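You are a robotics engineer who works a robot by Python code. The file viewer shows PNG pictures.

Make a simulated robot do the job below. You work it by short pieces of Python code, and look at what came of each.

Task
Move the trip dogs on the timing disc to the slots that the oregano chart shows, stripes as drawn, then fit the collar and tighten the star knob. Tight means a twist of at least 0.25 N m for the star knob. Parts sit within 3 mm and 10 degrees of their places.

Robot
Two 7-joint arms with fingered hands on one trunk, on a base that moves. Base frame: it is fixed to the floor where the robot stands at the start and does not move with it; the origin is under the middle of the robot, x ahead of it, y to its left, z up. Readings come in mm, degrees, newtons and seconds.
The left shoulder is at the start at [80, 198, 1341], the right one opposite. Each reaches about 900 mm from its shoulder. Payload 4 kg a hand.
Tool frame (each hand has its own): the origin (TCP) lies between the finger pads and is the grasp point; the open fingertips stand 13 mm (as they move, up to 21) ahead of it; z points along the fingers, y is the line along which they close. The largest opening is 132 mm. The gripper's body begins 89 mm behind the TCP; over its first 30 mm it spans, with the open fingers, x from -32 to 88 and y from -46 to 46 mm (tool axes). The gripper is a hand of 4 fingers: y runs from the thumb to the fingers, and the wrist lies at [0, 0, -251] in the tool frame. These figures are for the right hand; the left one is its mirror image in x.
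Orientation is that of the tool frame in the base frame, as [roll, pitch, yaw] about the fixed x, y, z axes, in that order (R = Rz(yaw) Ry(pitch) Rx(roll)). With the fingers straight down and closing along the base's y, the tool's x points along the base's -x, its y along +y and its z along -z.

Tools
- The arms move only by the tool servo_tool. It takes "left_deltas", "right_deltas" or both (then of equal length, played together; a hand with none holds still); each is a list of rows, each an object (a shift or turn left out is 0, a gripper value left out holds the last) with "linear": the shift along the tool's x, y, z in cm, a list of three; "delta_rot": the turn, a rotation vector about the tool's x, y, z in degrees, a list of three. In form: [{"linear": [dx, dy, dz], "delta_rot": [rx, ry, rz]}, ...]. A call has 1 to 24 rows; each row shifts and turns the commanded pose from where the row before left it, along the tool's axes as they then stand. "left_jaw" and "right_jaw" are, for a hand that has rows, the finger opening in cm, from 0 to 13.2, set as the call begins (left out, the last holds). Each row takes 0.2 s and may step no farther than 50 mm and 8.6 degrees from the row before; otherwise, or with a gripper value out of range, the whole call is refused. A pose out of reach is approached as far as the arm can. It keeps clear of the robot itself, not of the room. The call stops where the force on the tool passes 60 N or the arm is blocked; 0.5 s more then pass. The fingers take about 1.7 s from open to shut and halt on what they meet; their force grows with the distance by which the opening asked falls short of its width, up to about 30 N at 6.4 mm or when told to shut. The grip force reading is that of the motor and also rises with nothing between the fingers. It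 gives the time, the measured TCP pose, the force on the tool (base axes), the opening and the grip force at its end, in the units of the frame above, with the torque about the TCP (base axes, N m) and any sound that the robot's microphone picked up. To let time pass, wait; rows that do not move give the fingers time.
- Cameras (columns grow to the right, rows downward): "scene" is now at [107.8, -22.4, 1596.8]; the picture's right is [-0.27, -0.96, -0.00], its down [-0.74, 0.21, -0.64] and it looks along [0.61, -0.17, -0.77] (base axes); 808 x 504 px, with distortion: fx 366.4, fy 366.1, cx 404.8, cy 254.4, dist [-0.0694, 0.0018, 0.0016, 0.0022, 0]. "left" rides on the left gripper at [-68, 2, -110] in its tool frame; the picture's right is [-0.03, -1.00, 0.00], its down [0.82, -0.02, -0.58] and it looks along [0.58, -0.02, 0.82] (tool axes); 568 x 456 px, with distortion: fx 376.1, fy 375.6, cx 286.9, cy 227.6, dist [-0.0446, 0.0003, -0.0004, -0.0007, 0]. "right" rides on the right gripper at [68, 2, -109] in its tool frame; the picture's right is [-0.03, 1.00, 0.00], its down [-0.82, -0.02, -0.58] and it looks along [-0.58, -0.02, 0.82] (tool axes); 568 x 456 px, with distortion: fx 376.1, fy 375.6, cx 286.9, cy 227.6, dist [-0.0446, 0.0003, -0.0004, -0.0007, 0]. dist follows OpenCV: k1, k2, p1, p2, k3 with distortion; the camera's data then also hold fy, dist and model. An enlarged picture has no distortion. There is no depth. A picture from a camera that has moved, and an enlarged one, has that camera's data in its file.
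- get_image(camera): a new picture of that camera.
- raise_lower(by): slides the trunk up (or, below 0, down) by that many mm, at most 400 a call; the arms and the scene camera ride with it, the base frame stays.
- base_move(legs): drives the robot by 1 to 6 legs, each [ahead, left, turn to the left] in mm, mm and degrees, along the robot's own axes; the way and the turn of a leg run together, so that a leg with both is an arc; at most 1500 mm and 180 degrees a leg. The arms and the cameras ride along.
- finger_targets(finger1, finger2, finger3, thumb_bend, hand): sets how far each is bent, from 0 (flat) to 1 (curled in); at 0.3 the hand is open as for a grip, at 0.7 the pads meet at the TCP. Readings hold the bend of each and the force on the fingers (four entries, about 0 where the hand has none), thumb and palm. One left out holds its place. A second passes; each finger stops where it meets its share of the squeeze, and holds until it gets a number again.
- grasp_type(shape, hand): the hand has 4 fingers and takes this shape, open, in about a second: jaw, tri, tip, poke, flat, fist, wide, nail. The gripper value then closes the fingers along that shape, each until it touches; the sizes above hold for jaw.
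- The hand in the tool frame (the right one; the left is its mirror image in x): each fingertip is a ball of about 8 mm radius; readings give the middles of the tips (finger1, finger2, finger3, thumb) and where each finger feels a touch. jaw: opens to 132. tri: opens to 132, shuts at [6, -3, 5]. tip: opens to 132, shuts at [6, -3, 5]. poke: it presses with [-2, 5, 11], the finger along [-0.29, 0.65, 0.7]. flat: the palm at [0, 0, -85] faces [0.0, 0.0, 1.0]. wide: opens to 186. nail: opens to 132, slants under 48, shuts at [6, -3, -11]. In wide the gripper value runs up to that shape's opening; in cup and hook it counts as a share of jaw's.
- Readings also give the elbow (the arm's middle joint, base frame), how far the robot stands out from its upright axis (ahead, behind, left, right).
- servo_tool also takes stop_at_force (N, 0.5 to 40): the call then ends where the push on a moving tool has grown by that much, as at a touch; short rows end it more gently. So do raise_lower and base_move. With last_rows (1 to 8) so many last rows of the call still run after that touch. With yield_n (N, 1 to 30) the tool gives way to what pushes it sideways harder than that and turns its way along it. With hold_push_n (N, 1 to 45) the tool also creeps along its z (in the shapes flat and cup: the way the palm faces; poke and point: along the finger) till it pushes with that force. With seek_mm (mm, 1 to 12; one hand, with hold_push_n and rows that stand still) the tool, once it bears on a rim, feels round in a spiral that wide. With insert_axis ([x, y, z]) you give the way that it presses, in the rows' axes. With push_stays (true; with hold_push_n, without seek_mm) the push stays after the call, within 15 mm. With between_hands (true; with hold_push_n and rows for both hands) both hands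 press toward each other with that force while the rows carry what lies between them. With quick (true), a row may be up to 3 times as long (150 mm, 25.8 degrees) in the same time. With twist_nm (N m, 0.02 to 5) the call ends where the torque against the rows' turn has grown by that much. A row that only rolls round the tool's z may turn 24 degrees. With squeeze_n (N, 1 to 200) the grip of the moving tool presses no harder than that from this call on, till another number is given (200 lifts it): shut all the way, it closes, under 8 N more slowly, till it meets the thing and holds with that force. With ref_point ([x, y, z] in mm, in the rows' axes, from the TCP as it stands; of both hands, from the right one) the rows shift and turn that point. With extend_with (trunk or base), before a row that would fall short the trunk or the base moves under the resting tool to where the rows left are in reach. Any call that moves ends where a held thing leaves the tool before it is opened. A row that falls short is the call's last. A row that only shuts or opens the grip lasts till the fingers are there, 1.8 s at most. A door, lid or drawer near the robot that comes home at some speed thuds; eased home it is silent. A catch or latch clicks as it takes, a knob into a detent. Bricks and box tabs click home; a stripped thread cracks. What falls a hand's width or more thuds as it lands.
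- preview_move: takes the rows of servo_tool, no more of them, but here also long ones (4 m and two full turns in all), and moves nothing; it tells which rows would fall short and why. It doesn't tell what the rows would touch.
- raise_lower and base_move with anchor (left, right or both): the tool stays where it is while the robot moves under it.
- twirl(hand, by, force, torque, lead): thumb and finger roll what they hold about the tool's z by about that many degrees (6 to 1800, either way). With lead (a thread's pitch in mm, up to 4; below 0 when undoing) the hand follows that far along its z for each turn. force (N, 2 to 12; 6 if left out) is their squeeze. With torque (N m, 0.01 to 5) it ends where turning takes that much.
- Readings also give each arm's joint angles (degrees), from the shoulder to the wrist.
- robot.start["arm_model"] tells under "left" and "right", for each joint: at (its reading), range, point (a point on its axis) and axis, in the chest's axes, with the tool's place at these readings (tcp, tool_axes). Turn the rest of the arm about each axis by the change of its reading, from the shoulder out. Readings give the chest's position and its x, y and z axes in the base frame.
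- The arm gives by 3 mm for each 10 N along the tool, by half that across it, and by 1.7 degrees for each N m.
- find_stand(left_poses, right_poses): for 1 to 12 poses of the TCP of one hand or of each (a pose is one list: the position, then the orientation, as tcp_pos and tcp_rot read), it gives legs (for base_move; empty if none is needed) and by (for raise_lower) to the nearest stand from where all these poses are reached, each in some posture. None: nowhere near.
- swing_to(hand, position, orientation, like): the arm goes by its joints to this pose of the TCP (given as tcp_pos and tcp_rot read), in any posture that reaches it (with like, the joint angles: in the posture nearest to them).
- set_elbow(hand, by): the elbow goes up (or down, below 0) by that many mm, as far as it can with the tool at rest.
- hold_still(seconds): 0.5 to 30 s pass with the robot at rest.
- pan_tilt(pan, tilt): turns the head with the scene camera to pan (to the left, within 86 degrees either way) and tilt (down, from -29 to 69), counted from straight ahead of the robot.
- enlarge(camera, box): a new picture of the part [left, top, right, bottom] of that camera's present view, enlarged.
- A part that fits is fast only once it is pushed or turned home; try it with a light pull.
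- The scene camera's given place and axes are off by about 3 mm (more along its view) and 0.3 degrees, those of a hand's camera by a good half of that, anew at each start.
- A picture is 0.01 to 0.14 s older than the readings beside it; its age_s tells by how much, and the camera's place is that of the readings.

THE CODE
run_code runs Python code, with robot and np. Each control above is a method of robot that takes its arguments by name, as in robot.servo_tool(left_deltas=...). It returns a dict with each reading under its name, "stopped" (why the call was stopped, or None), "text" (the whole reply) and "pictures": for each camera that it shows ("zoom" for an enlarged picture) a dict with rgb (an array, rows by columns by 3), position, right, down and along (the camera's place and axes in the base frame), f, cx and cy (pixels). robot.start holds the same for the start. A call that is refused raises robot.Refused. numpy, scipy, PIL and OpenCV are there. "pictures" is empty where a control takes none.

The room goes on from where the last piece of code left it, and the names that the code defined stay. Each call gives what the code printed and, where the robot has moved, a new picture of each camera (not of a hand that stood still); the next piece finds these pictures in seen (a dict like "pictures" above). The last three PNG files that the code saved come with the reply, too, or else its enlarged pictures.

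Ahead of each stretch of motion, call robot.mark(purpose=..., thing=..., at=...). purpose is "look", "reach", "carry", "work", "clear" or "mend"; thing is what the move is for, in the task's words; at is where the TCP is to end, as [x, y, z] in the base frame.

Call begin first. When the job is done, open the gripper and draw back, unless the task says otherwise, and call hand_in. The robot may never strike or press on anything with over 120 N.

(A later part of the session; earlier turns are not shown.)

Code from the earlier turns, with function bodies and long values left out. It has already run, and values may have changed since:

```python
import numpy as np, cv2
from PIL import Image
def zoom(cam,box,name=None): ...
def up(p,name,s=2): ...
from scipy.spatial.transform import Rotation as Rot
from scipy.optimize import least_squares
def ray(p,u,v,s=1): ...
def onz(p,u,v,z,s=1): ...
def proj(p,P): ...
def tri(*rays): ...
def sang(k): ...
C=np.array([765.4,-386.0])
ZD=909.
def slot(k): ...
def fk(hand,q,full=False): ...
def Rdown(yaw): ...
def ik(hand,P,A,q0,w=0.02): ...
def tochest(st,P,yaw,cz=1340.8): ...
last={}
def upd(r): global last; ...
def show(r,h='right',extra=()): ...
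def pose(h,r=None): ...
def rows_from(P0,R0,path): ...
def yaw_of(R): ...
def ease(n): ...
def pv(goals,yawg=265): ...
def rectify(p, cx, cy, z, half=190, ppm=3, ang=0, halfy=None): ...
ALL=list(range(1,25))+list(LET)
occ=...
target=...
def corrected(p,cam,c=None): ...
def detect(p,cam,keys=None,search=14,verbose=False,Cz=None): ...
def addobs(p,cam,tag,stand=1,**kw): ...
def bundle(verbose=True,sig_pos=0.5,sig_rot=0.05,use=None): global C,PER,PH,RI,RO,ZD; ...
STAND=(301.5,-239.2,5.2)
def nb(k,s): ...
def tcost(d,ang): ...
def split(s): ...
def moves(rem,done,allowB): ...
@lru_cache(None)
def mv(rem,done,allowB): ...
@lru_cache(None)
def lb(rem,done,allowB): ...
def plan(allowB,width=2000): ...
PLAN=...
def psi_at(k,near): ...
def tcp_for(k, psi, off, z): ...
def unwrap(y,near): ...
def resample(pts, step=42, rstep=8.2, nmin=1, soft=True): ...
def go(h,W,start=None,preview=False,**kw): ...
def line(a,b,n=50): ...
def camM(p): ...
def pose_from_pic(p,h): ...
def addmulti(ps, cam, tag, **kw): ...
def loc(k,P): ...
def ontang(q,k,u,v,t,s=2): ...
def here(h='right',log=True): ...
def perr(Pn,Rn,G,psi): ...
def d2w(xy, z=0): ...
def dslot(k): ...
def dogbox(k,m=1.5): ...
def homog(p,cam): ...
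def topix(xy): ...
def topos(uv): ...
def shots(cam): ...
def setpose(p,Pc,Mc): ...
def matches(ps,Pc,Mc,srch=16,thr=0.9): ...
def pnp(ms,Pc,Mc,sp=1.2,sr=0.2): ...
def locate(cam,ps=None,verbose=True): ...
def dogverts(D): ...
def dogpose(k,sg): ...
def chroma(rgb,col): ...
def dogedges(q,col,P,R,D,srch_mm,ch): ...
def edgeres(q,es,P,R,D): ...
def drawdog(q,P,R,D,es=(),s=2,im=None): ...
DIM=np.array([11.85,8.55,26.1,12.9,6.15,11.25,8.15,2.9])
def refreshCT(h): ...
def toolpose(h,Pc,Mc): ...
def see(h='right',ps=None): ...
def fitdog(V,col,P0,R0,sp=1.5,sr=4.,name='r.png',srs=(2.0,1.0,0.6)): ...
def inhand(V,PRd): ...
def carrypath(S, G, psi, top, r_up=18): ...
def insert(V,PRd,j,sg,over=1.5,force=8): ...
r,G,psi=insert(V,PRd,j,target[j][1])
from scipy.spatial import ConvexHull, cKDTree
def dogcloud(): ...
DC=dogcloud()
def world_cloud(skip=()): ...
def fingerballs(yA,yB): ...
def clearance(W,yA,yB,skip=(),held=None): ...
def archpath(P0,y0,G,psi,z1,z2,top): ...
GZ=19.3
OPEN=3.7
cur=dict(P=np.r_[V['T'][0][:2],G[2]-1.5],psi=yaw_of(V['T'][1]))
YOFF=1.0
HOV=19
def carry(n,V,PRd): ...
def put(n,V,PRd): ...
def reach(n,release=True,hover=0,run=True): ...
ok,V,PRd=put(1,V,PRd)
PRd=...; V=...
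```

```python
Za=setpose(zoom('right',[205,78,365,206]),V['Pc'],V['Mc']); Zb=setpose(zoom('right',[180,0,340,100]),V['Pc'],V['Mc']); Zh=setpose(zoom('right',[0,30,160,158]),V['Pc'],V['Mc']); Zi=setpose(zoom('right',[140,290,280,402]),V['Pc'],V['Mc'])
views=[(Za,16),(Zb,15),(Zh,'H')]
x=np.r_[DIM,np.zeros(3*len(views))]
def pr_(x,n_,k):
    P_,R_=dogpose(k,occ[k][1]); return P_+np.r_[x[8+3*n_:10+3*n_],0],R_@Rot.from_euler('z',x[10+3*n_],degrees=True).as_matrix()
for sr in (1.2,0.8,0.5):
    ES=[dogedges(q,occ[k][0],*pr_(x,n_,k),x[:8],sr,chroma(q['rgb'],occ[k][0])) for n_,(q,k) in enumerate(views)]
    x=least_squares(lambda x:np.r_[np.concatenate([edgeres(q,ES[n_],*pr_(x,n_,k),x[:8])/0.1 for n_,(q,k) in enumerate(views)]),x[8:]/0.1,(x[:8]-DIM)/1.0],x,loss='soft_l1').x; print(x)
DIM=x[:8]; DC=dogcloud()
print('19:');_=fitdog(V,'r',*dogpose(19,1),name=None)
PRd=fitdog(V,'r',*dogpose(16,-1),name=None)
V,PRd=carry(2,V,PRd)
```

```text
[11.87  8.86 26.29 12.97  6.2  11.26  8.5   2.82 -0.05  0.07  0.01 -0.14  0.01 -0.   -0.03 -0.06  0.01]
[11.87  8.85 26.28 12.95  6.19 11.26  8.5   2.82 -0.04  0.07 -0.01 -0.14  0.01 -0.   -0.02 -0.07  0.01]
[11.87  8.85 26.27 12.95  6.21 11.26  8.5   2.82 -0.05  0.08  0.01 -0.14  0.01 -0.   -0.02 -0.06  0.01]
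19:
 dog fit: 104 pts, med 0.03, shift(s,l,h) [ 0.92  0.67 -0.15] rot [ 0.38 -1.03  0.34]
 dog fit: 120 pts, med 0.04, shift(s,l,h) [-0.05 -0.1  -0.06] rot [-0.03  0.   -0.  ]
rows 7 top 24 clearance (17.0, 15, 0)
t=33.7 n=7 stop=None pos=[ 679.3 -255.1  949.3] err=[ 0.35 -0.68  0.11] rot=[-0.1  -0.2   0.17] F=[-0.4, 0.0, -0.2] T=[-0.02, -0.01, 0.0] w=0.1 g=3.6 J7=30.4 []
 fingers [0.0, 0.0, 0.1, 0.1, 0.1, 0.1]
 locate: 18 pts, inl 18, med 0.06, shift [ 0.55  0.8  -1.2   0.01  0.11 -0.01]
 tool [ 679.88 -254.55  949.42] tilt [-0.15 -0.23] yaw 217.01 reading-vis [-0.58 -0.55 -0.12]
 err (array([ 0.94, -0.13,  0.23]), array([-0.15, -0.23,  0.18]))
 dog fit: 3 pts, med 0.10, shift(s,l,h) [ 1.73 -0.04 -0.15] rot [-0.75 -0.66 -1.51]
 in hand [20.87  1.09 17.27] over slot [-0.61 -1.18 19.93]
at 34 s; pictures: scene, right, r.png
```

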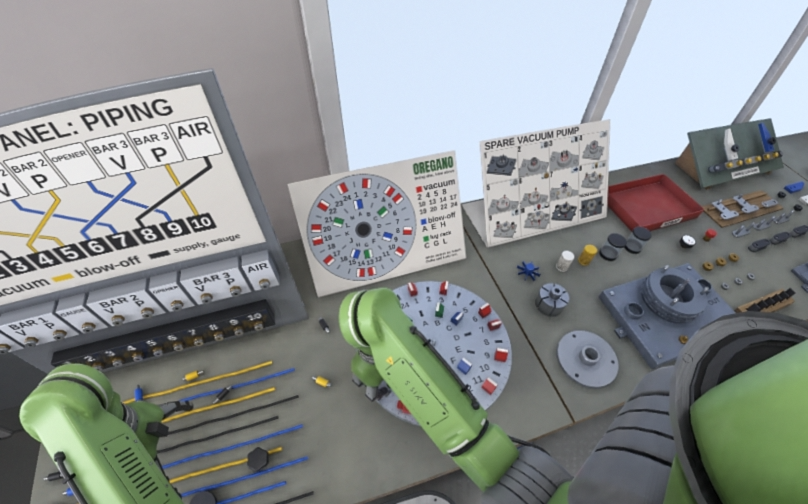

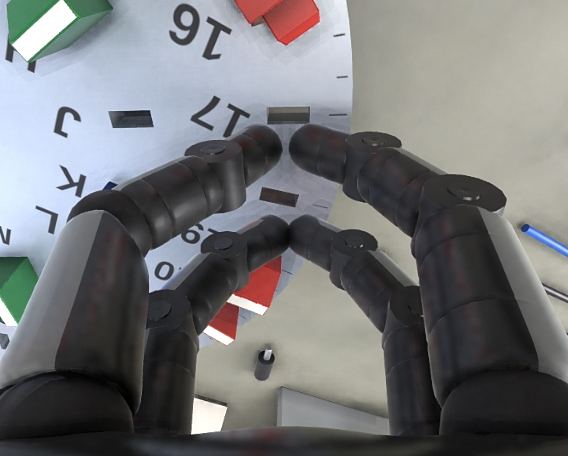

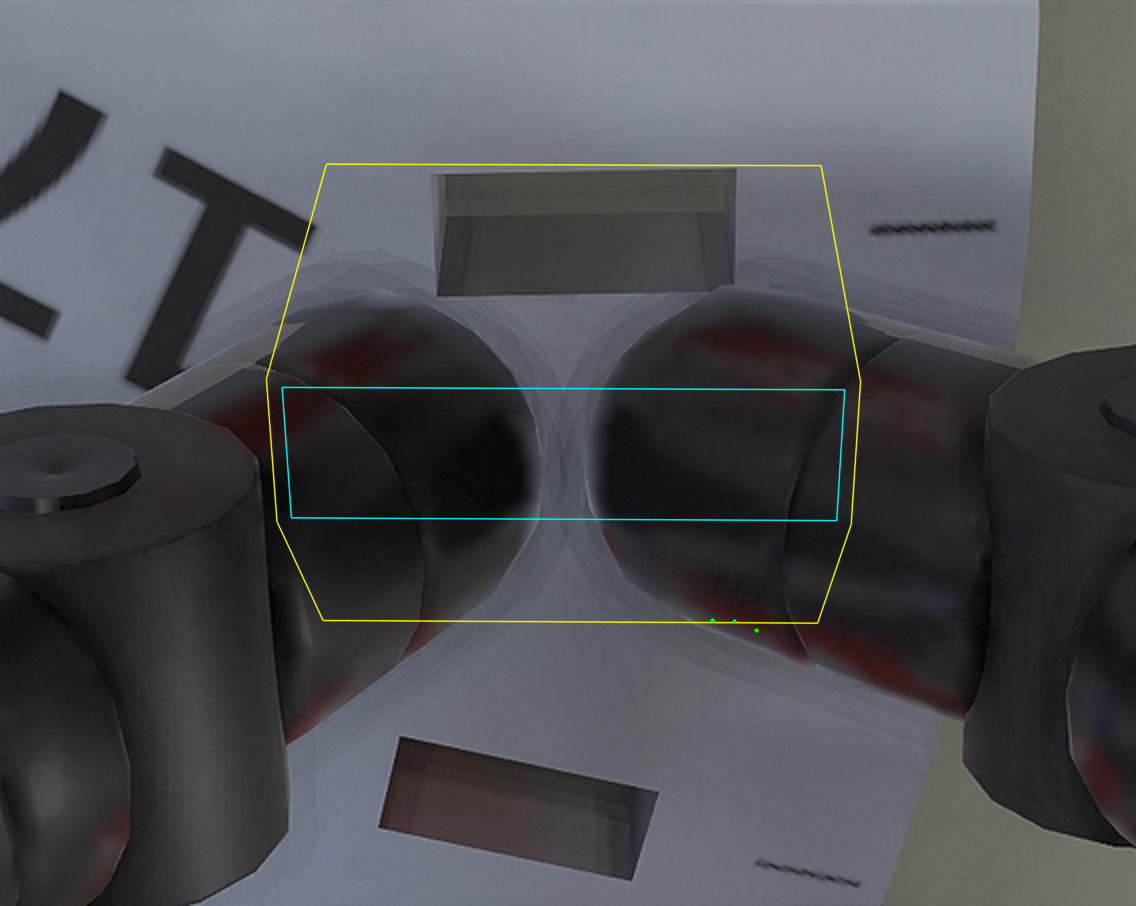

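```python
print([l for l in last['text'].split('\n') if not l.startswith('left')])
Za=zoom('right',[200,0,350,90]); up(Za,'r.png')
Zs=zoom('scene',[375,375,450,430]); up(Zs,'s.png')
```

```text
['t: 33.7', 'right_tcp_pos: [679.3, -255.1, 949.3]', 'right_tcp_rot: [-179.8, 0.1, -143.0]', 'right_force: [-0.4, 0.0, -0.2]', 'right_ft_torque: [-0.02, -0.01, 0.0]', 'right_width: 0.1', 'right_grasp_force: 3.6', 'right_shape: tip', 'right_bend: [0.7, 0.7, 0.7, 0.7]', 'right_finger forces: [0.0, 0.0, 0.1, 0.1, 0.1, 0.1]', 'right_fingertips: [[17.7, 7.4, 4.5], [-18.1, 6.7, 6.0], [-18.3, -5.5, 6.2], [17.9, -8.9, 5.0]]', 'right_joint angles: [-26.9, -29.5, 57.0, 82.1, 125.3, 140.8, 30.4]', 'right_elbow: [420.3, -417.4, 1131.6]', "right joints allow a turn about the tool's z of: [160.0, -210.0]", 'trunk travel left (down, up): [-821.0, 19.0]', 'robot x, y, heading: [301.7, -239.4, 5.2]', 'stands out: [429.0, 275.0, 428.0, 310.0]', 'chest position: [304.0, -237.9, 1411.3]', 'chest axes: [[0.9962, 0.0872, -0.001], [-0.0872, 0.9962, -0.0004], [0.001, 0.0005, 1.0]]', 'head pan, tilt: [-15.7, 50.4]']
at 34 s; pictures: r.png, s.png
```

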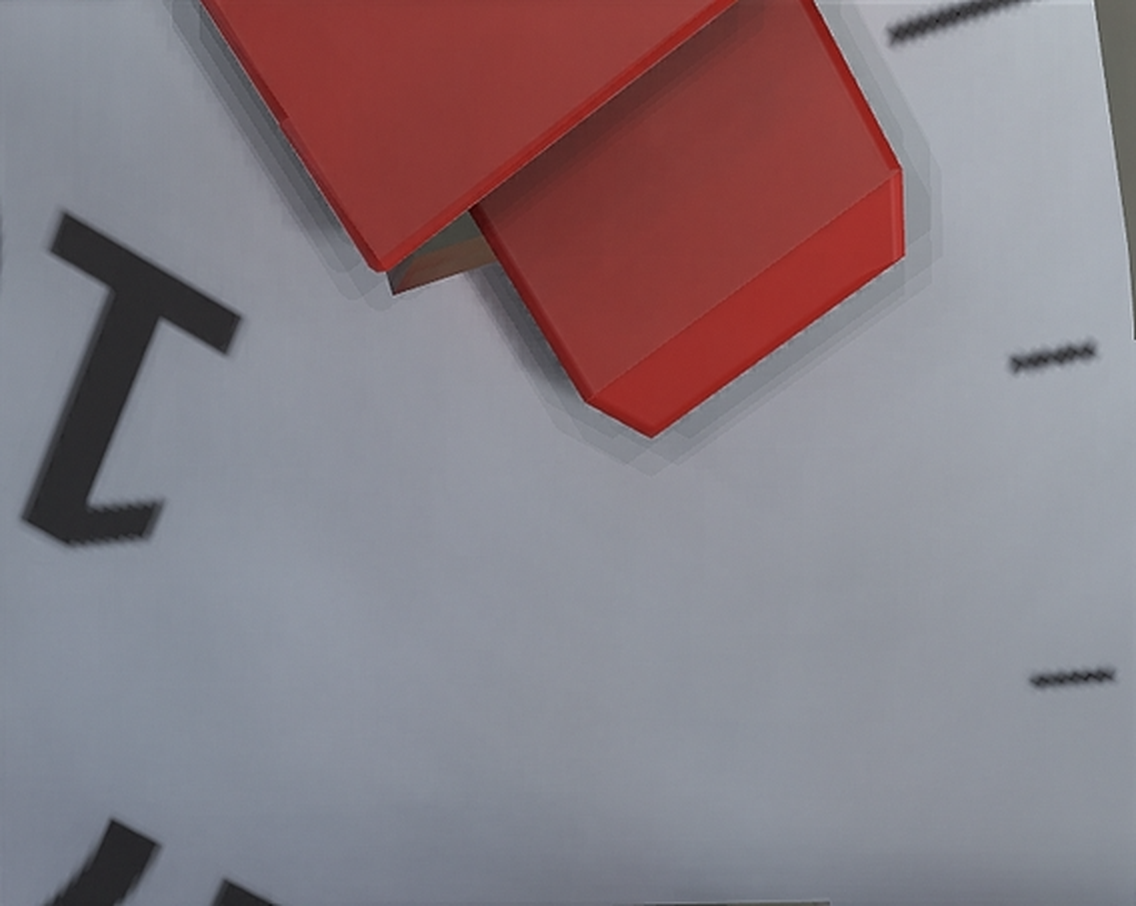

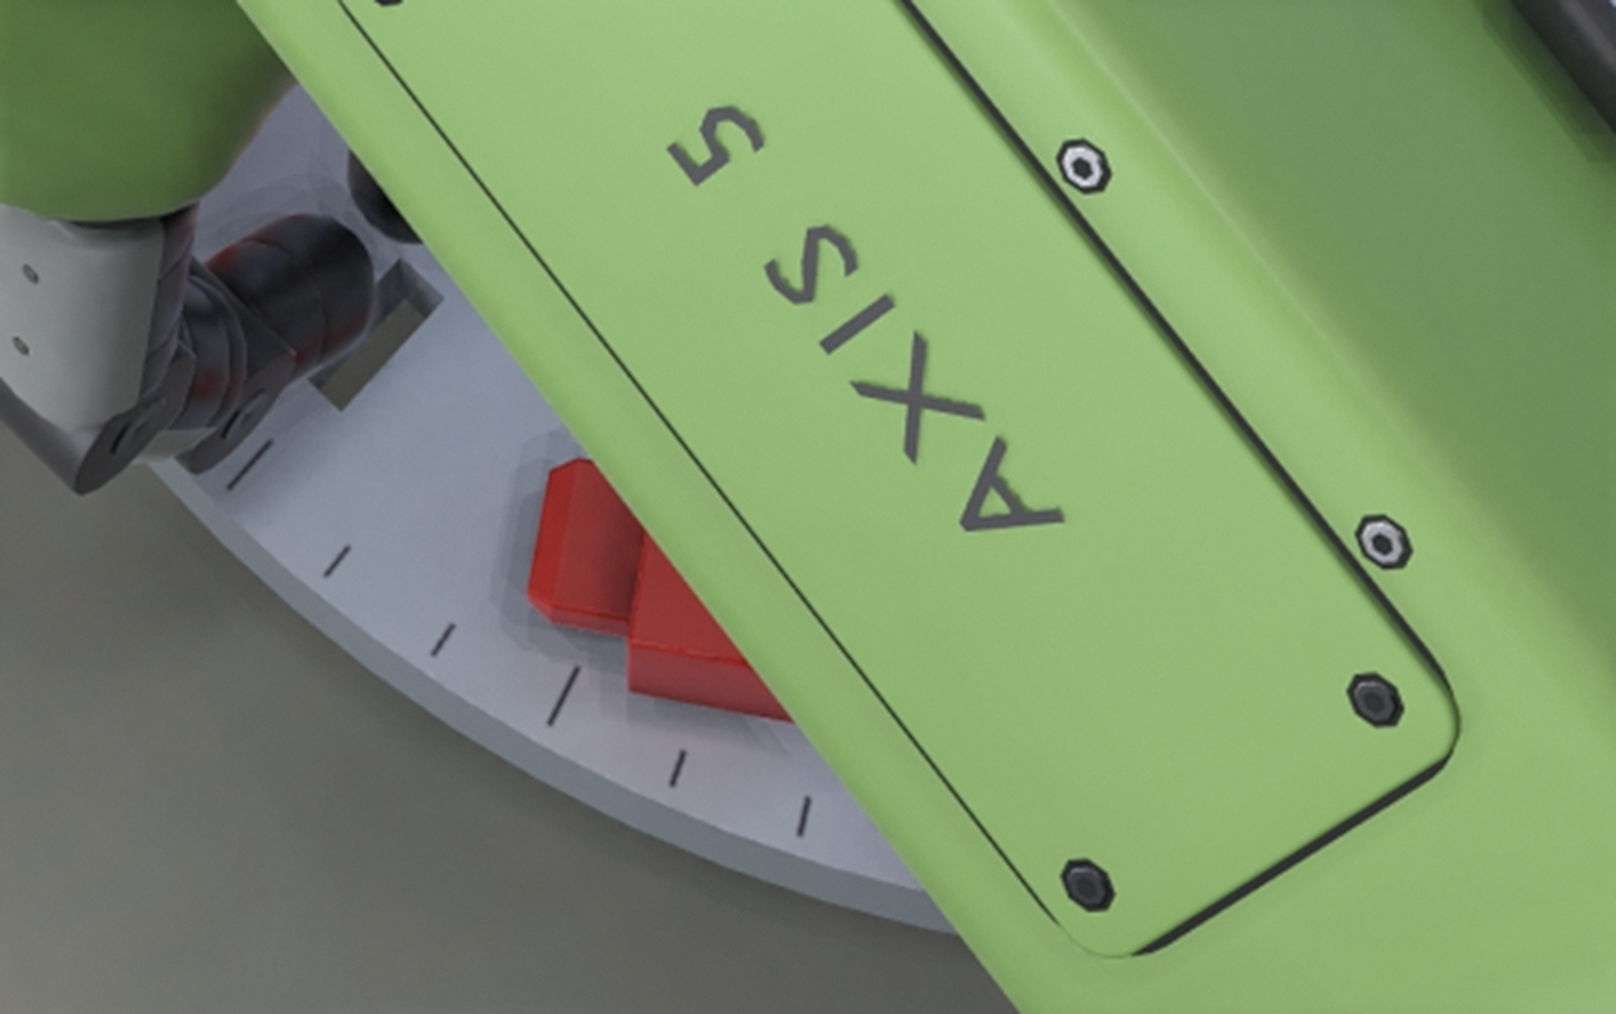

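```python
q=setpose(Za,V['Pc'],V['Mc']); qs=corrected(Zs,'scene')
c1=onz(q,378,269,ZD+17.7,2); kn=onz(q,280,118,ZD+17.7,2); e2=onz(q,737,0,ZD+17.7,2)
print('corner',c1,'knee',kn,np.linalg.norm(kn-c1),'edge',e2,np.linalg.norm(e2-c1))
el=(e2-c1)/np.linalg.norm(e2-c1); eh=(kn-c1)/np.linalg.norm(kn-c1); print(np.degrees(np.arctan2(el[1],el[0])),np.degrees(np.arctan2(eh[1],eh[0])))
eh=np.array([-el[1],el[0],0]); eh*=np.sign(eh@(kn-c1)); base=c1+el*11.7-[0,0,8.85]
for zt in (11.2,11.8):
    for uv in [(590,401),(899,169),(471,210)]:
        P_=onz(q,*uv,ZD+zt,2)-base; print(zt,uv,round(P_@el,2),round(P_@eh,2))
for uv in [(652,436),(905,257)]:
    P_=onz(q,*uv,ZD+9.8,2)-base; print(uv,round(P_@el,2),round(P_@eh,2))
print('scene: outer base corner',onz(qs,637,645,ZD+17.7,2),onz(qs,630,692,ZD,2),'model',c1+el*23.4)
es_=np.array([0,0,-1.]); RL=np.stack([es_,np.cross(eh,es_),eh],1); PL=base
print('base',PL,loc(16,PL),'top',loc(15,PL+eh*26))
import matplotlib; matplotlib.use('Agg'); import matplotlib.pyplot as plt
def plan_view(extra=(),lim=None):
    fig,ax=plt.subplots(figsize=(9,9)); t=np.linspace(0,6.29,200); ax.plot(C[1]+172*np.sin(t),C[0]+172*np.cos(t),'k')
    for k in ALL:
        c,a=slot(k); ax.text(c[1],c[0],str(k),ha='center',va='center')
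    for k,(col,sg) in occ.items():
        P_,R_=dogpose(k,sg); b=dogverts(DIM)[0]@R_.T+P_; hh=ConvexHull(b[:,:2]).vertices; ax.fill(b[hh,1],b[hh,0],col,alpha=.4)
    for b in extra:
        hh=ConvexHull(b[:,:2]).vertices; ax.fill(b[hh,1],b[hh,0],'m',alpha=.5)
    ax.set_aspect('equal'); ax.invert_xaxis(); ax.grid(); fig.savefig('plan.png',dpi=90); plt.close(fig)
TANG=np.array([[s_,l,h] for s_ in(-2.8,2.8) for l in(-7.8,7.8) for h in(0,-14)])
plan_view([dogverts(DIM)[0]@RL.T+PL,TANG@RL.T+PL])
```

```text
corner [ 641.96 -295.14  929.88] knee [ 639.76 -301.14  929.88] 6.3845678950614815 edge [ 626.02 -288.76  929.88] 17.174533753767435
158.18125987371803 -110.12263080501413
11.2 (590, 401) -7.72 -9.45
11.2 (899, 169) 8.08 -9.05
11.2 (471, 210) -7.97 -0.63
11.8 (590, 401) -7.66 -9.38
11.8 (899, 169) 8.07 -8.98
11.8 (471, 210) -7.91 -0.6
(652, 436) -6.3 -12.27
(905, 257) 6.69 -12.21
scene: outer base corner [ 619.91 -287.39  929.88] [ 620.18 -286.66  912.18] model [ 620.24 -286.45  929.88]
base [ 631.1  -290.8   921.03] [ 4.4  -2.4   8.85] top [-0.71 10.5   8.85]
Traceback (most recent call last):
  File "code43", line 15, in <module>
    import matplotlib; matplotlib.use('Agg'); import matplotlib.pyplot as plt
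    ^^^^^^^^^^^^^^^^^
ModuleNotFoundError: No module named 'matplotlib'
at 34 s; pictures: none, as the robot has not moved
```

```python
def handR(Rd,alpha):
    # tool axes for a dog with axes Rd=(s,l,h): the hand leans alpha from +h toward -s, camera side = -s
    s_,l_,h_=Rd.T; a=np.radians(alpha); z=-(np.cos(a)*h_-np.sin(a)*s_); x=-s_*np.cos(a)-h_*np.sin(a)
    return np.stack([x,np.cross(z,x),z],1)
PB=np.array([-18,YOFF,5.])
def handpose(Pd,Rd,alpha,pin=(-0.5,0,13)):
    Rh=handR(Rd,alpha); return Pd+Rd@np.array(pin)-Rh@PB,Rh
def ikw(P_,R_,q0):
    Rz=Rot.from_euler('z',STAND[2],degrees=True).as_matrix()
    return ik('right',Rz.T@(P_-[304,-238,1411]),Rz.T@R_,np.array(q0,float))
q0=last['right_joint angles']; T0=V['T']
for al in (20,25,30):
    Pp,Rp=handpose(PL,RL,al); Pi,Ri=handpose(*dogpose(17,-1),al)
    print(al,'pick',Pp,Rot.from_matrix(Rp).as_euler('xyz',degrees=True),'z',Rp[:,2],'x',Rp[:,0],'turn',Rot.from_matrix(T0[1].T@Rp).as_rotvec(degrees=True))
    qq,e=ikw(Pp,Rp,q0); print('   ',qq.round(0),round(e,1)); q2,e=ikw(Pi,Ri,qq); print('    ins',q2.round(0),round(e,1))
    for k,sg in((8,-1),(14,1),(22,1),(4,-1)):
        q2,e=ikw(*handpose(*dogpose(k,sg),al),qq); print('    ins',k,q2.round(0),round(e,1))
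    path=[(T0[0]+[0,0,40],T0[1]),(Pp+[0,0,60],Rp),(Pp,Rp),(Pp+[0,0,60],Rp),(Pi+[0,0,50],Ri),(Pi,Ri)]
    print(robot.preview_move(right_deltas=rows_from(*T0,path))['text'].split('\n')[0])
```

```text
20 pick [ 625.88 -301.14  940.16] [180.   -70.    68.18] z [ 0.35  0.87 -0.34] x [0.13 0.32 0.94] turn [-87.58  24.74 125.13]
    [ 63. -49.  35.  92. 164. 164.  78.] 70.1
    ins [-20. -13.  56.  57. 103. 164. 172.] 77.9
    ins 8 [ 26. -35.  35. 107. 151. 106.  45.] 0.0
    ins 14 [107. -54.  -2. 147. 117. 164. 172.] 212.1
    ins 22 [-27.  -1.  34.  71. 121. 119. 117.] 0.0
    ins 4 [ 23.   0.  31.  73. 158. 120. -17.] 0.0
right hand would fall short: row 2, 3, 4, 5, 6 (row 2: joint 5, 6 at its end (1 is at the shoulder); short by 26.0 mm and 56.0 degrees; another posture of the arm reaches the last pose; with extend_with the robot looks for a place from which the rows are in reach)
25 pick [ 626.48 -299.64  939.96] [180.   -65.    68.18] z [ 0.34  0.84 -0.42] x [0.16 0.39 0.91] turn [-81.75  23.13 128.38]
    [ 58. -25. -11. 123. 164. 164.  87.] 70.2
    ins [-21. -10.  60.  45. 102. 164. 172.] 79.8
    ins 8 [ 27. -17.  -5. 131. 154. 103.  45.] 0.0
    ins 14 [107. -52.  -6. 147. 116. 164. 172.] 210.2
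    ins 22 [-29.  16.  -5.  96. 114. 123. 115.] 0.0
    ins 4 [ 25.  16.  -6.  97. 162. 122. -19.] 0.0
right hand would fall short: row 2, 3, 4, 5, 6 (row 2: joint 5, 6 at its end (1 is at the shoulder); short by 23.0 mm and 53.0 degrees; another posture of the arm reaches the last pose; with extend_with the robot looks for a place from which the rows are in reach)
30 pick [ 627.07 -298.16  939.62] [180.   -60.    68.18] z [ 0.32  0.8  -0.5 ] x [0.19 0.46 0.87] turn [-75.83  21.48 131.4 ]
    [ 54. -23. -12. 127. 164. 164.  94.] 71.9
    ins [-21.  -6.  61.  34. 101. 164. 172.] 81.9
    ins 8 [ 28. -19.  -8. 133. 160.  92.  48.] 0.0
    ins 14 [107. -49. -12. 147. 116. 164. 172.] 209.9
    ins 22 [-32.  16.  -8.  97. 111. 119. 119.] 0.0
    ins 4 [ 27.  19. -12. 101. 164. 123. -20.] 15.9
right hand would fall short: row 2, 3, 4, 5, 6 (row 2: joint 5 at its end (1 is at the shoulder); short by 22.0 mm and 50.0 degrees; another posture of the arm reaches the last pose; with extend_with the robot looks for a place from which the rows are in reach)
at 34 s; pictures: scene
```

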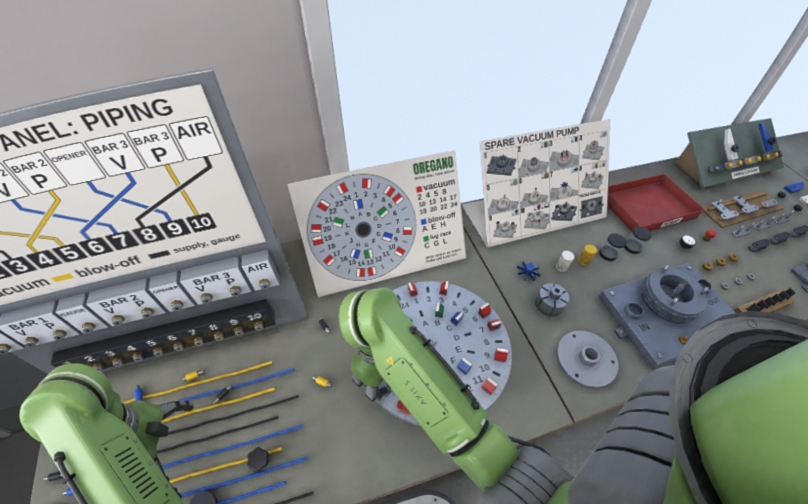

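```python
def handpose2(Pd,Rd,alpha,pair=-1,flip=True,pin=(-0.5,0,13)):
    Rh=handR(Rd,alpha)
    if flip: Rh=Rh@np.diag([-1,-1,1])     # camera on the dog's +h side
    return Pd+Rd@np.array(pin)-Rh@np.array([18*pair,YOFF,5.]),Rh
from scipy.spatial.transform import Slerp
def track(path,q0,n=8):
    q=np.array(q0,float); worst=0
    for (Pa,Ra),(Pb,Rb) in zip(path[:-1],path[1:]):
        sl_=Slerp([0,1],Rot.from_matrix([Ra,Rb]))
        for u in np.linspace(0,1,n+1)[1:]:
            q,e=ikw(Pa+(Pb-Pa)*u,sl_(u).as_matrix(),q); worst=max(worst,e)
    return q,worst
for al in (70,65,60):
    Pp,Rp=handpose2(PL,RL,al); qq,e=track([T0,(Pp,Rp)],q0,4); print(al,'pick',Pp,'z',Rp[:,2],'x',Rp[:,0],qq.round(0),round(e,1))
    print('   ',robot.preview_move(right_deltas=rows_from(*T0,[(Pp+[0,0,50],Rp),(Pp,Rp)]))['text'].split('\n')[0])
    if al!=65: continue
    for k,sg in((8,-1),(22,1),(2,1),(4,-1),(18,1),(21,1),(17,1),(12,-1),(10,-1),(24,1),(14,-1)):
        Pi,Ri=handpose2(*dogpose(k,sg),al); path=[(Pp+[0,0,50],Rp),(Pi+[0,0,50],Ri),(Pi,Ri)]
        q2,e=track(path,qq,6)
        t=robot.preview_move(right_deltas=rows_from(*T0,path))['text'].split('\n')[0]
        print('    ins',k,sg,'az',round(np.degrees(np.arctan2(Ri[1,2],Ri[0,2]))),'turn',round(Rot.from_matrix(Rp.T@Ri).magnitude()*57.3),q2.round(0),round(e,1),t[:110])
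Image.fromarray(seen['right']['rgb'] if 'right' in seen else robot.get_image(camera='right')['pictures']['right']['rgb']).save('r.png')
```

```text
70 pick [ 620.27 -320.53  920.08] z [ 0.13  0.32 -0.94] x [-0.35 -0.87 -0.34] [ -3. -49.  41. 110. 161. 111.  -5.] 0.0
    every row is in reach
65 pick [ 620.35 -320.34  918.46] z [ 0.16  0.39 -0.91] x [-0.34 -0.84 -0.42] [  3. -30.   4. 131. 164. 116. -10.] 0.1
    every row is in reach
    ins 8 -1 az -8 turn 128 [ 17. -66.  51.  87. 164.   8. -80.] 36.0 right hand would fall short: row 2, 3 (row 2: the arm would meet the robot's body; short by 53.0 mm and 29.0 d
    ins 22 1 az -38 turn 111 [-43.   5.  12.  72.  82. 104. -33.] 0.0 every row is in reach
    ins 2 1 az -98 turn 91 [-20.  58. -12.  19.  83. 128.  -8.] 30.9 right hand would fall short: row 2, 3 (row 2: the arm is stretched; short by 7.0 mm and 2.0 degrees; the last 
    ins 4 -1 az 52 turn 168 [  17.   12.  -12.  122.  164.  118. -172.] 195.4 right hand would fall short: row 2, 3 (row 2: joint 4, 5 at its end (1 is at the shoulder); short by 196.0 mm 
    ins 18 1 az 22 turn 148 [-43. -33.  -5. 122. 121.  36. -42.] 0.0 every row is in reach
    ins 21 1 az -23 turn 119 [-48.  -5.   9.  88.  88.  93. -35.] 0.0 every row is in reach
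    ins 17 1 az 37 turn 158 [-30. -66.  40.  98. 164.   8. -79.] 21.9 right hand would fall short: row 2, 3 (row 2: joint 5 at its end (1 is at the shoulder); short by 8.0 mm and 1
    ins 12 -1 az -68 turn 98 [-51. -47.  60.  67.  59. 154. -39.] 0.0 every row is in reach
    ins 10 -1 az -38 turn 111 [-34. -43.   6. 118.  87.  90. -24.] 0.0 every row is in reach
    ins 24 1 az -68 turn 98 [-32.  31.  10.  34.  78. 120. -21.] 0.0 every row is in reach
    ins 14 -1 az -98 turn 91 [-44. -22.  85.   2.  71. 164. -19.] 45.2 right hand would fall short: row 2, 3 (row 2: joint 3, 6 at its end (1 is at the shoulder); short by 19.0 mm a
60 pick [ 620.47 -320.03  916.86] z [ 0.19  0.46 -0.87] x [-0.32 -0.8  -0.5 ] [  7. -20. -12. 139. 164. 122. -16.] 20.6
    right hand would fall short: row 2 (row 2: joint 4, 5 at its end (1 is at the shoulder); short by 47.0 mm and 1.0 degrees; the last pose is in reach with the trunk moved by -150.0 mm; with extend_with the robot looks for a place from which the rows are in reach)
at 34 s; pictures: scene, r.png
```

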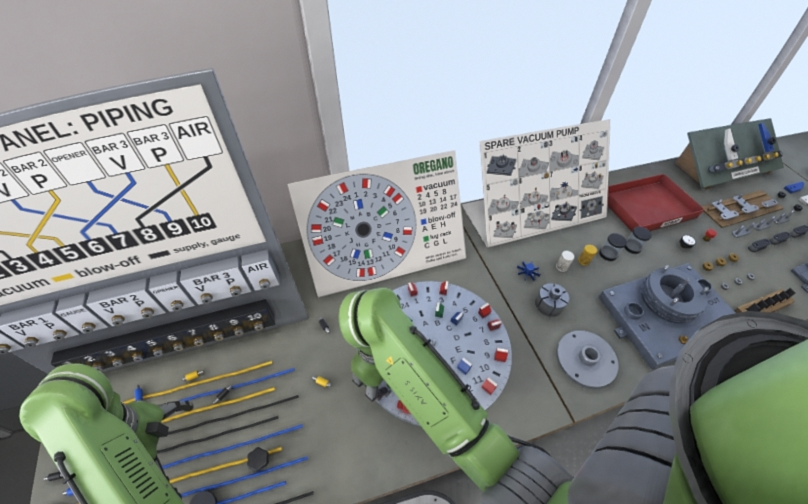

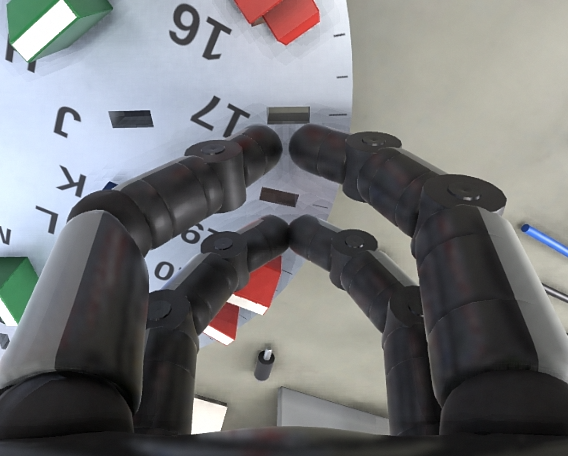

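```python
def seg(A,B,n,easing=True):
    sl_=Slerp([0,1],Rot.from_matrix([A[1],B[1]])); us=ease(n) if easing else np.arange(1,n+1)/n
    return [(A[0]+(B[0]-A[0])*u,sl_(min(u,1)).as_matrix()) for u in us]
def gop(h,path,start,preview=False,**kw):
    rows=rows_from(*start,path)
    if preview: return robot.preview_move(**{h+'_deltas':rows})['text'].split('\n')[0]
    jaw=kw.pop('jaw',None)
    if jaw is not None: kw[h+'_jaw']=jaw
    r=upd(robot.servo_tool(**{h+'_deltas':rows},**kw)); Pm,Rm=pose(h)
    print(f"t={r['t']} n={len(rows)} stop={r['stopped']} pos={Pm} err={Pm-path[-1][0]} rot={Rot.from_matrix(Rm@path[-1][1].T).as_rotvec(degrees=True)} F={r[h+'_force']} T={r[h+'_ft_torque']} w={r[h+'_width']} g={r[h+'_grasp_force']} q={r[h+'_joint angles']}",[l for l in r['text'].split('\n') if 'sound' in l or 'hear' in l])
    return r
AL=67; PIN=(-0.8,0,12)
Pp,Rp=handpose2(PL,RL,AL,pin=PIN); Hv=(Pp+[0,0,48],Rp)
path=seg(T0,Hv,6); path=[(p+[0,0,14*np.sin(np.pi*min(1,(n_+1)/6))],R_) for n_,(p,R_) in enumerate(path)]
print([p.round(0).tolist() for p,_ in path]); t=gop('right',path,T0,preview=True); print(t)
robot.mark(purpose='mend',thing='fallen red trip dog',at=Hv[0].tolist())
if t.startswith('every'):
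    r=gop('right',path,T0,jaw=OPEN)
    r=upd(robot.finger_targets(hand='right',finger1=0.1,thumb_bend=0.1)); show(r,extra=('fingertips','bend','finger forces'))
```

```text
[[673.0, -262.0, 958.0], [662.0, -274.0, 967.0], [650.0, -287.0, 972.0], [639.0, -300.0, 974.0], [627.0, -312.0, 972.0], [621.0, -320.0, 967.0]]
every row is in reach
t=35.5 n=6 stop=None pos=[ 617.8 -319.7  966.9] err=[-2.88 -0.2  -0.5 ] rot=[ 0.49 -0.39 -0.16] F=[-0.1, -0.1, 0.6] T=[0.0, 0.02, 0.03] w=37.1 g=0.1 q=[0.2, -53.9, 46.7, 115.2, 160.8, 118.7, -8.9] []
t 36.7 stop None right [617.8, -319.8, 966.9] [-179.8, 23.5, -112.1] F [0.3, 0.7, 0.2] T [-0.01, 0.0, 0.01] w 130.6 g 0.1
    fingertips [[18.5, 70.7, 1.8], [-17.9, 26.5, 5.3], [-18.3, -25.8, 4.9], [18.1, -73.9, 2.1]]
    bend [0.32, 0.59, 0.59, 0.37]
    finger forces [0.1, 0.0, 0.1, 0.0, 0.0, 0.0]
at 37 s; pictures: scene, right
```

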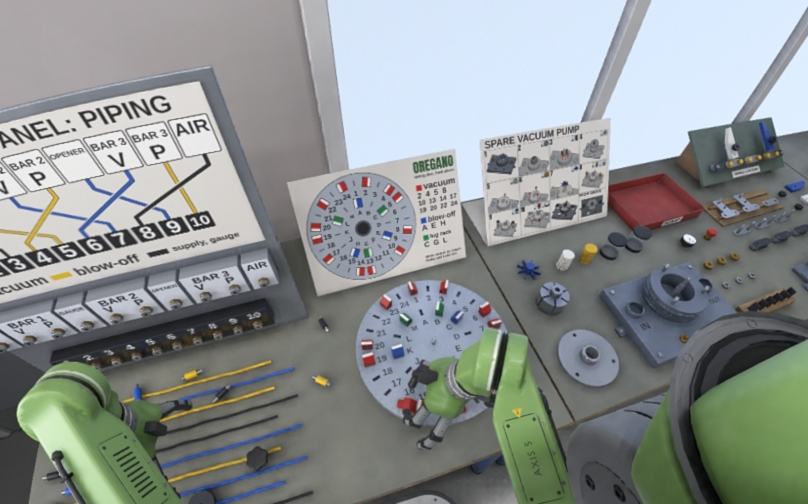

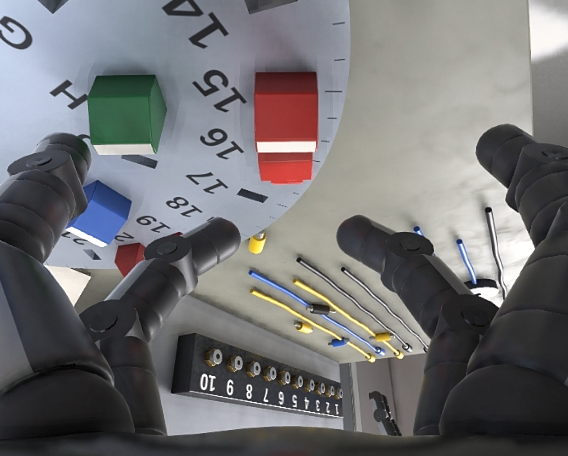

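```python
r=robot.get_image(camera='right'); Image.fromarray(r['pictures']['right']['rgb']).save('r.png')
V=see()
Zs=zoom('scene',[385,345,475,455]); up(Zs,'s.png')
```

```text
locate: 27 pts, inl 27, med 0.09, shift [-0.75  1.25 -0.66  0.03  0.1   0.05]
 tool [ 618.99 -320.45  967.21] tilt [21.71 -9.02] yaw 247.96 reading-vis [-1.19  0.65 -0.31]
at 37 s; pictures: r.png, s.png
```

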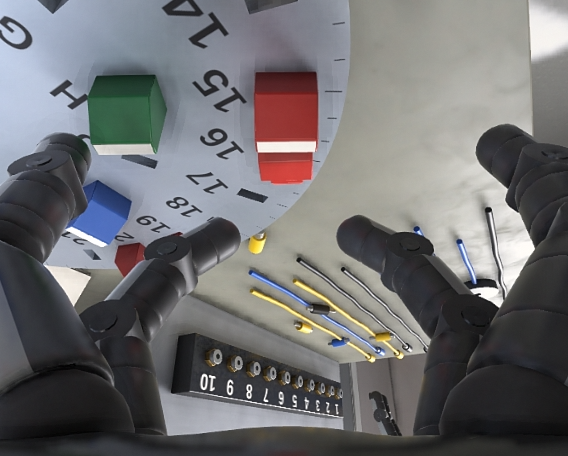

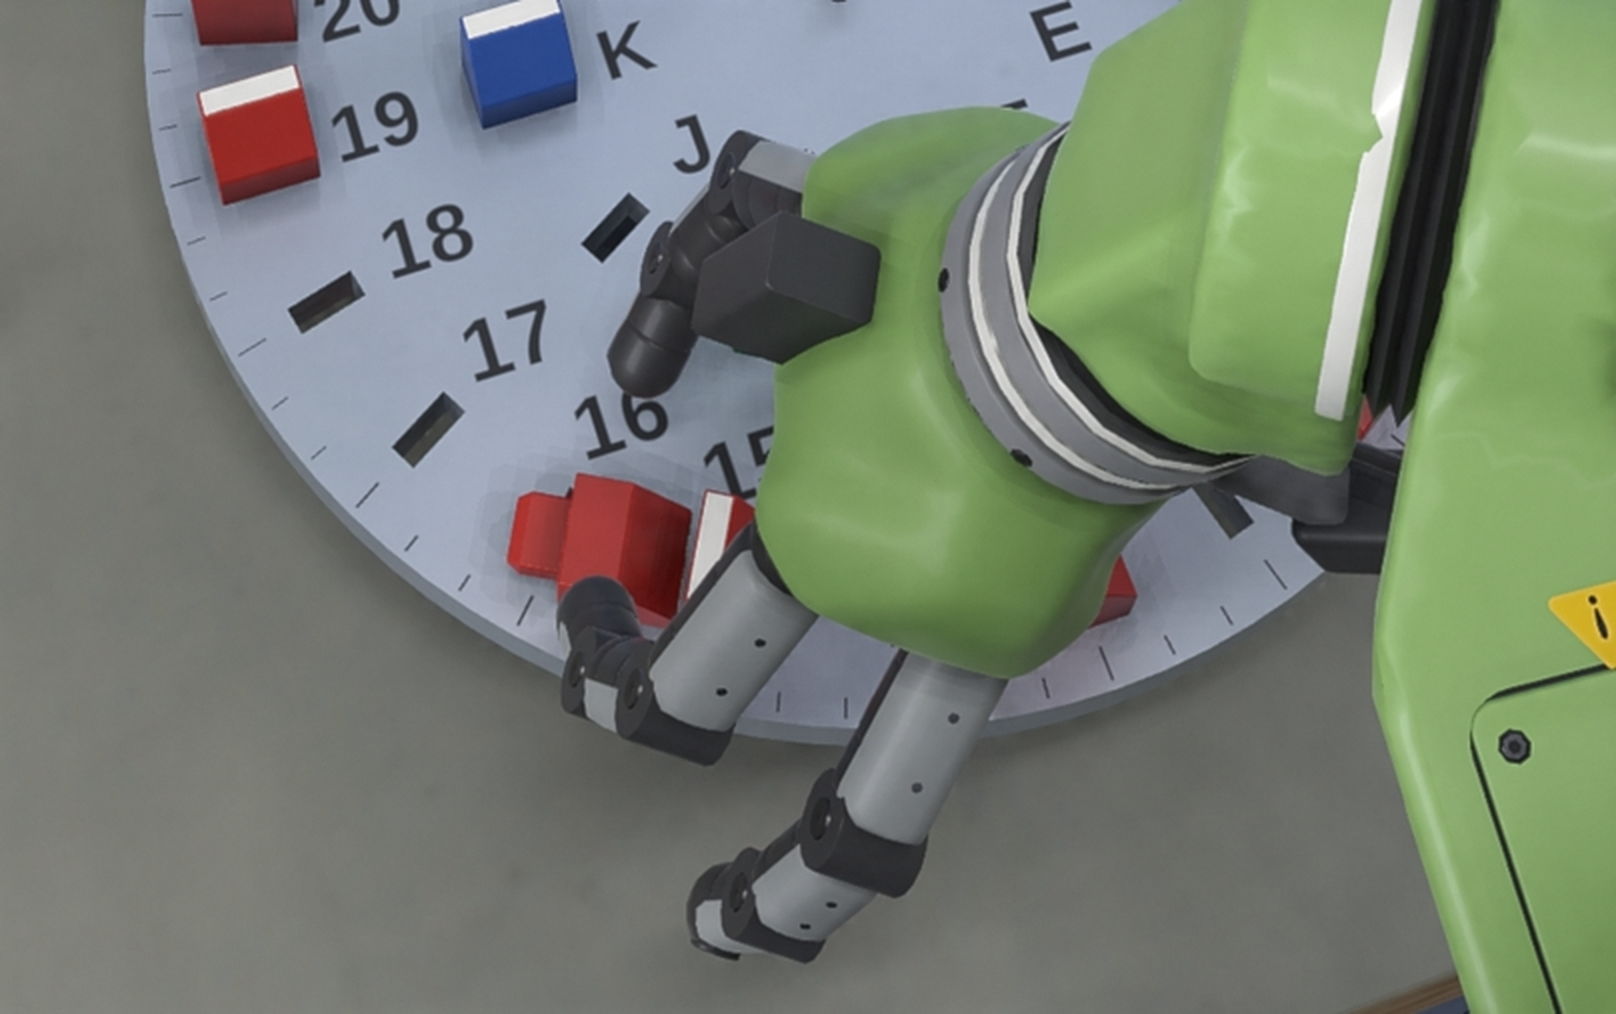

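```python
Zsl=zoom('scene',[125,390,205,460]); up(Zsl,'l.png')
qs=corrected(Zs,'scene'); Tt=V['T']
for nm,uv in dict(a=(778,213),b=(878,255),c=(868,322),d=(783,360),e=(694,325),f=(702,262),m=(770,285)).items():
    o,d=ray(qs,*uv,2); o=Tt[1].T@(o-Tt[0]); d=Tt[1].T@d
    print(nm,[ (o+d*(z-o[2])/d[2]).round(0).tolist() for z in(-90,-120,-150)])
```

```text
a [[-36.0, -24.0, -90.0], [-48.0, -11.0, -120.0], [-61.0, 2.0, -150.0]]
b [[-14.0, -24.0, -90.0], [-28.0, -11.0, -120.0], [-42.0, 2.0, -150.0]]
c [[-14.0, -11.0, -90.0], [-28.0, 2.0, -120.0], [-42.0, 14.0, -150.0]]
d [[-30.0, 2.0, -90.0], [-43.0, 13.0, -120.0], [-56.0, 25.0, -150.0]]
e [[-48.0, 1.0, -90.0], [-60.0, 13.0, -120.0], [-72.0, 25.0, -150.0]]
f [[-49.0, -10.0, -90.0], [-61.0, 2.0, -120.0], [-73.0, 14.0, -150.0]]
m [[-35.0, -11.0, -90.0], [-47.0, 2.0, -120.0], [-60.0, 14.0, -150.0]]
at 37 s; pictures: l.png
```

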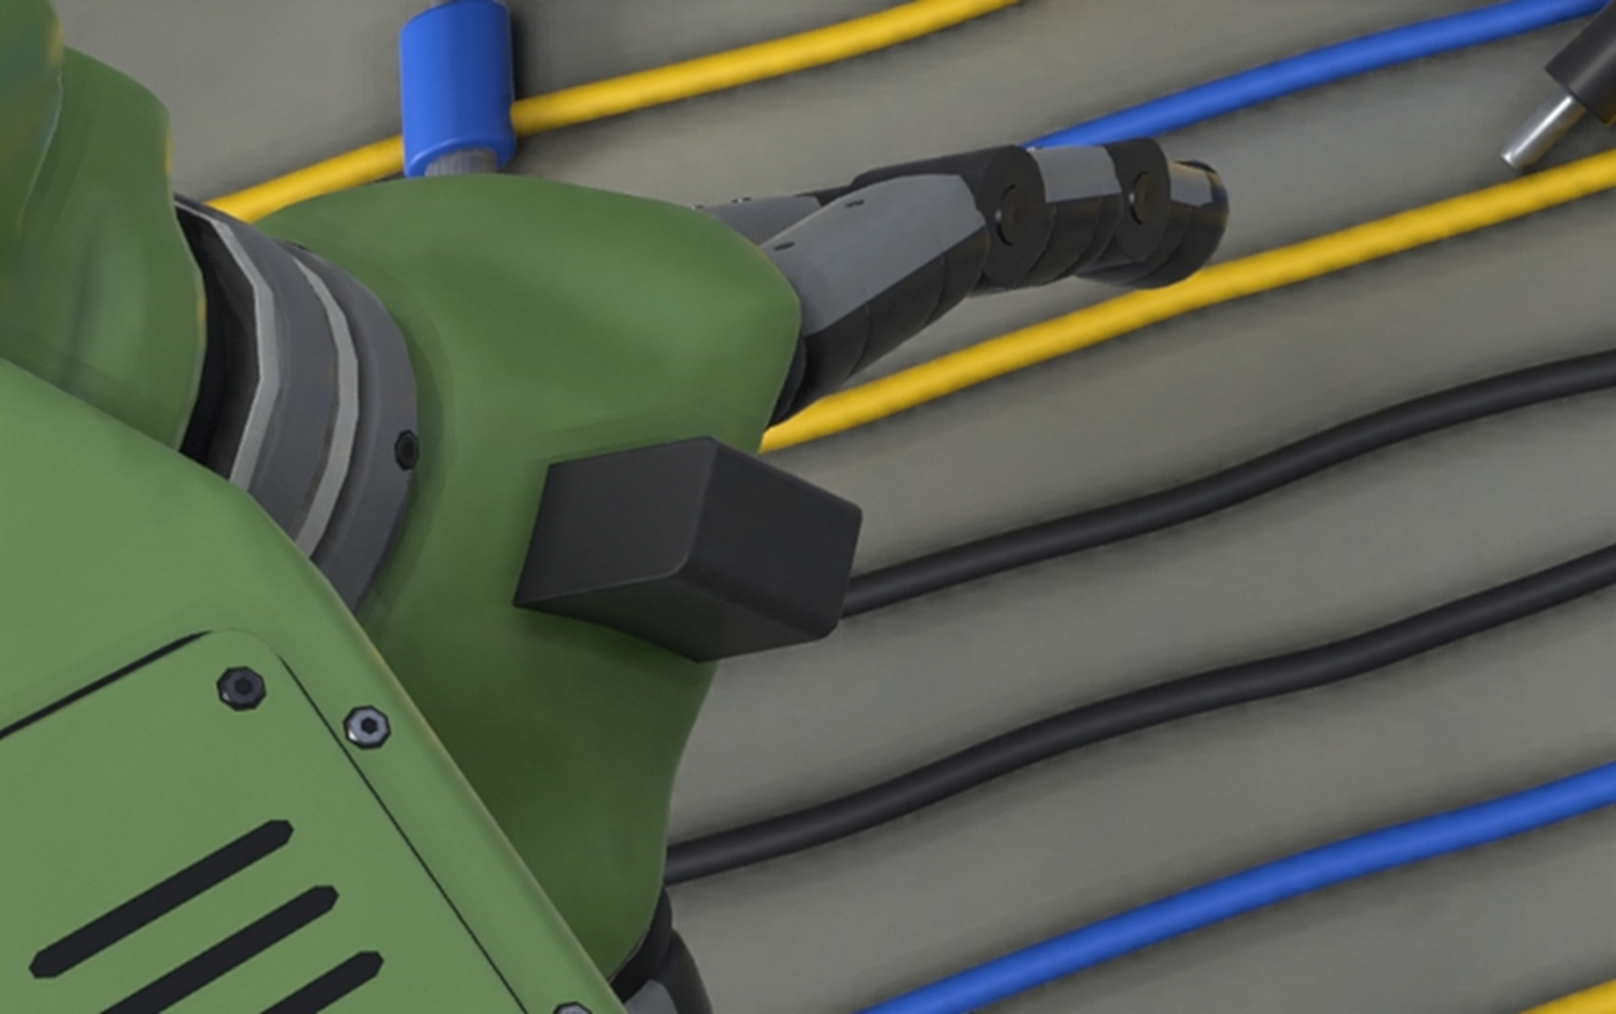

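```python
robot.mark(purpose='mend',thing='fallen red trip dog',at=Hv[0].tolist())
r=upd(robot.grasp_type(shape='wide',hand='right')); show(r,extra=('fingertips','bend'))
r=upd(robot.finger_targets(hand='right',finger2=0.59,finger3=0.59)); show(r,extra=('fingertips','bend','finger forces','shape'))
```

```text
t 37.6 stop None right [617.8, -319.8, 966.9] [-179.8, 23.5, -112.1] F [-0.2, 0.6, -1.0] T [-0.01, -0.02, 0.01] w 157.2 g 0.0
    fingertips [[18.0, 101.9, -12.9], [-18.2, 100.7, -12.2], [-18.5, -100.8, -12.1], [17.3, -97.0, -10.2]]
    bend [0.02, 0.03, 0.03, 0.29]
t 39.0 stop None right [617.8, -319.8, 966.8] [-179.8, 23.5, -112.1] F [0.0, 0.5, 0.5] T [-0.02, 0.0, 0.01] w 188.8 g 0.0
    fingertips [[18.0, 101.9, -12.9], [-17.6, 54.5, 11.1], [-17.8, -53.1, 9.4], [17.7, -100.4, -14.4]]
    bend [0.02, 0.41, 0.42, 0.0]
    finger forces [0.0, 0.0, 0.0, 0.1, 0.1, 0.0]
    shape fingers
at 39 s; pictures: scene, right
```

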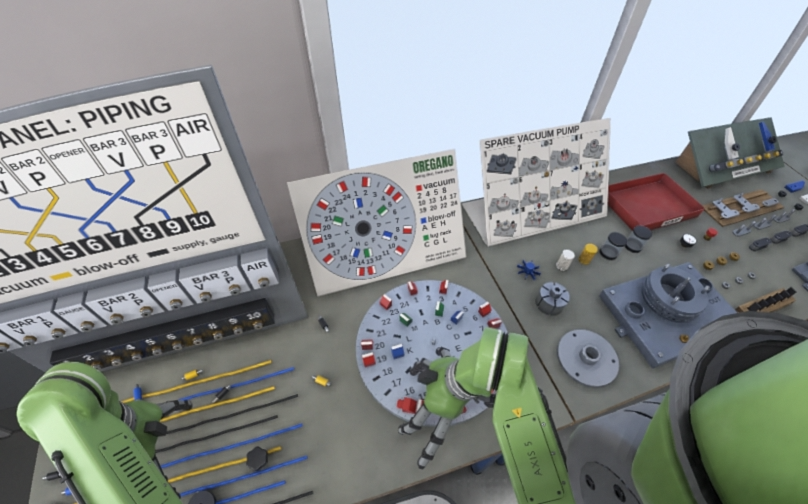

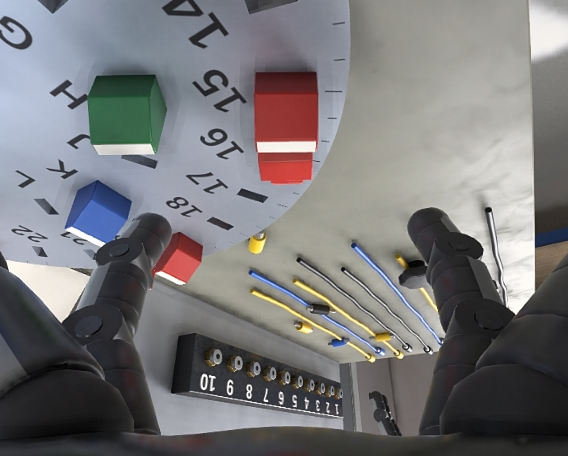

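```python
r=upd(robot.finger_targets(hand='right',finger2=0.6,finger3=0.6)); show(r,extra=('fingertips','bend','finger forces','shape'))
```

```text
t 40.3 stop None right [617.8, -319.8, 966.8] [-179.8, 23.5, -112.1] F [-0.1, 0.7, 0.5] T [0.01, 0.0, 0.02] w 188.8 g 0.2
    fingertips [[18.0, 101.9, -12.9], [-18.2, 26.9, 7.5], [-18.2, -27.3, 7.1], [17.7, -100.4, -14.4]]
    bend [0.02, 0.58, 0.58, 0.0]
    finger forces [0.1, 0.1, 0.0, 0.0, 0.0, 0.0]
    shape fingers
at 40 s; pictures: scene
```

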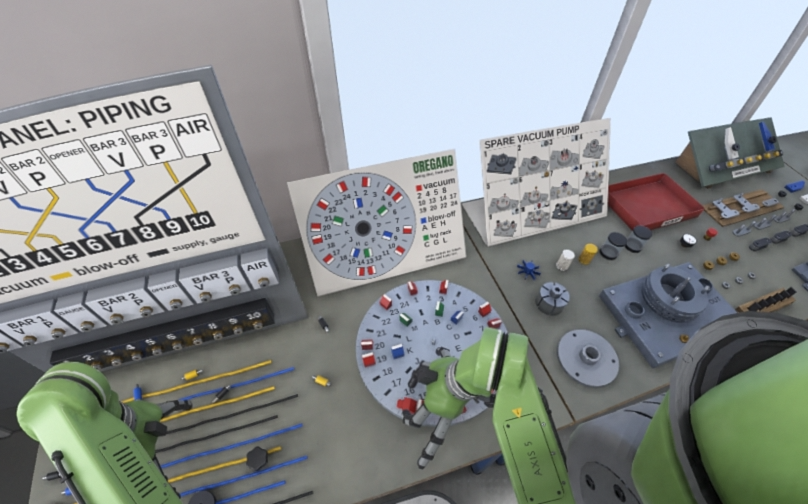

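```python
Zs=zoom('scene',[385,375,475,475]); up(Zs,'s.png')
V=see(); qs=corrected(Zs,'scene')
im=np.array(Image.open('s.png'))
def mark_tool(q,T,pts,im):
    for p_ in pts:
        uv=proj(q,T[0]+T[1]@np.array(p_[:3]))[0]*2+.5; cv2.circle(im,(int(uv[0]),int(uv[1])),4,(255,0,0),-1)
mark_tool(qs,V['T'],[[18,101.9,-12.9],[18,93,-34],[18,74,-57],[18,28,-88],[-18,27,7.3]],im)
body=dogverts(DIM)[0]@RL.T+PL
for uv in proj(qs,body)*2+.5: cv2.circle(im,(int(uv[0]),int(uv[1])),3,(0,255,255),-1)
Image.fromarray(im).save('s.png')
q=setpose(zoom('right',[215,110,355,222]),V['Pc'],V['Mc']); im=drawdog(q,PL,RL,DIM); im=drawdog(q,*dogpose(15,1),DIM,im=im); Image.fromarray(im).save('r.png')
```

```text
locate: 41 pts, inl 41, med 0.09, shift [-0.88  1.34 -0.81  0.03  0.04  0.05]
 tool [ 619.04 -320.36  967.01] tilt [21.72 -9.07] yaw 247.99 reading-vis [-1.24  0.56 -0.21]
at 40 s; pictures: s.png, r.png
```

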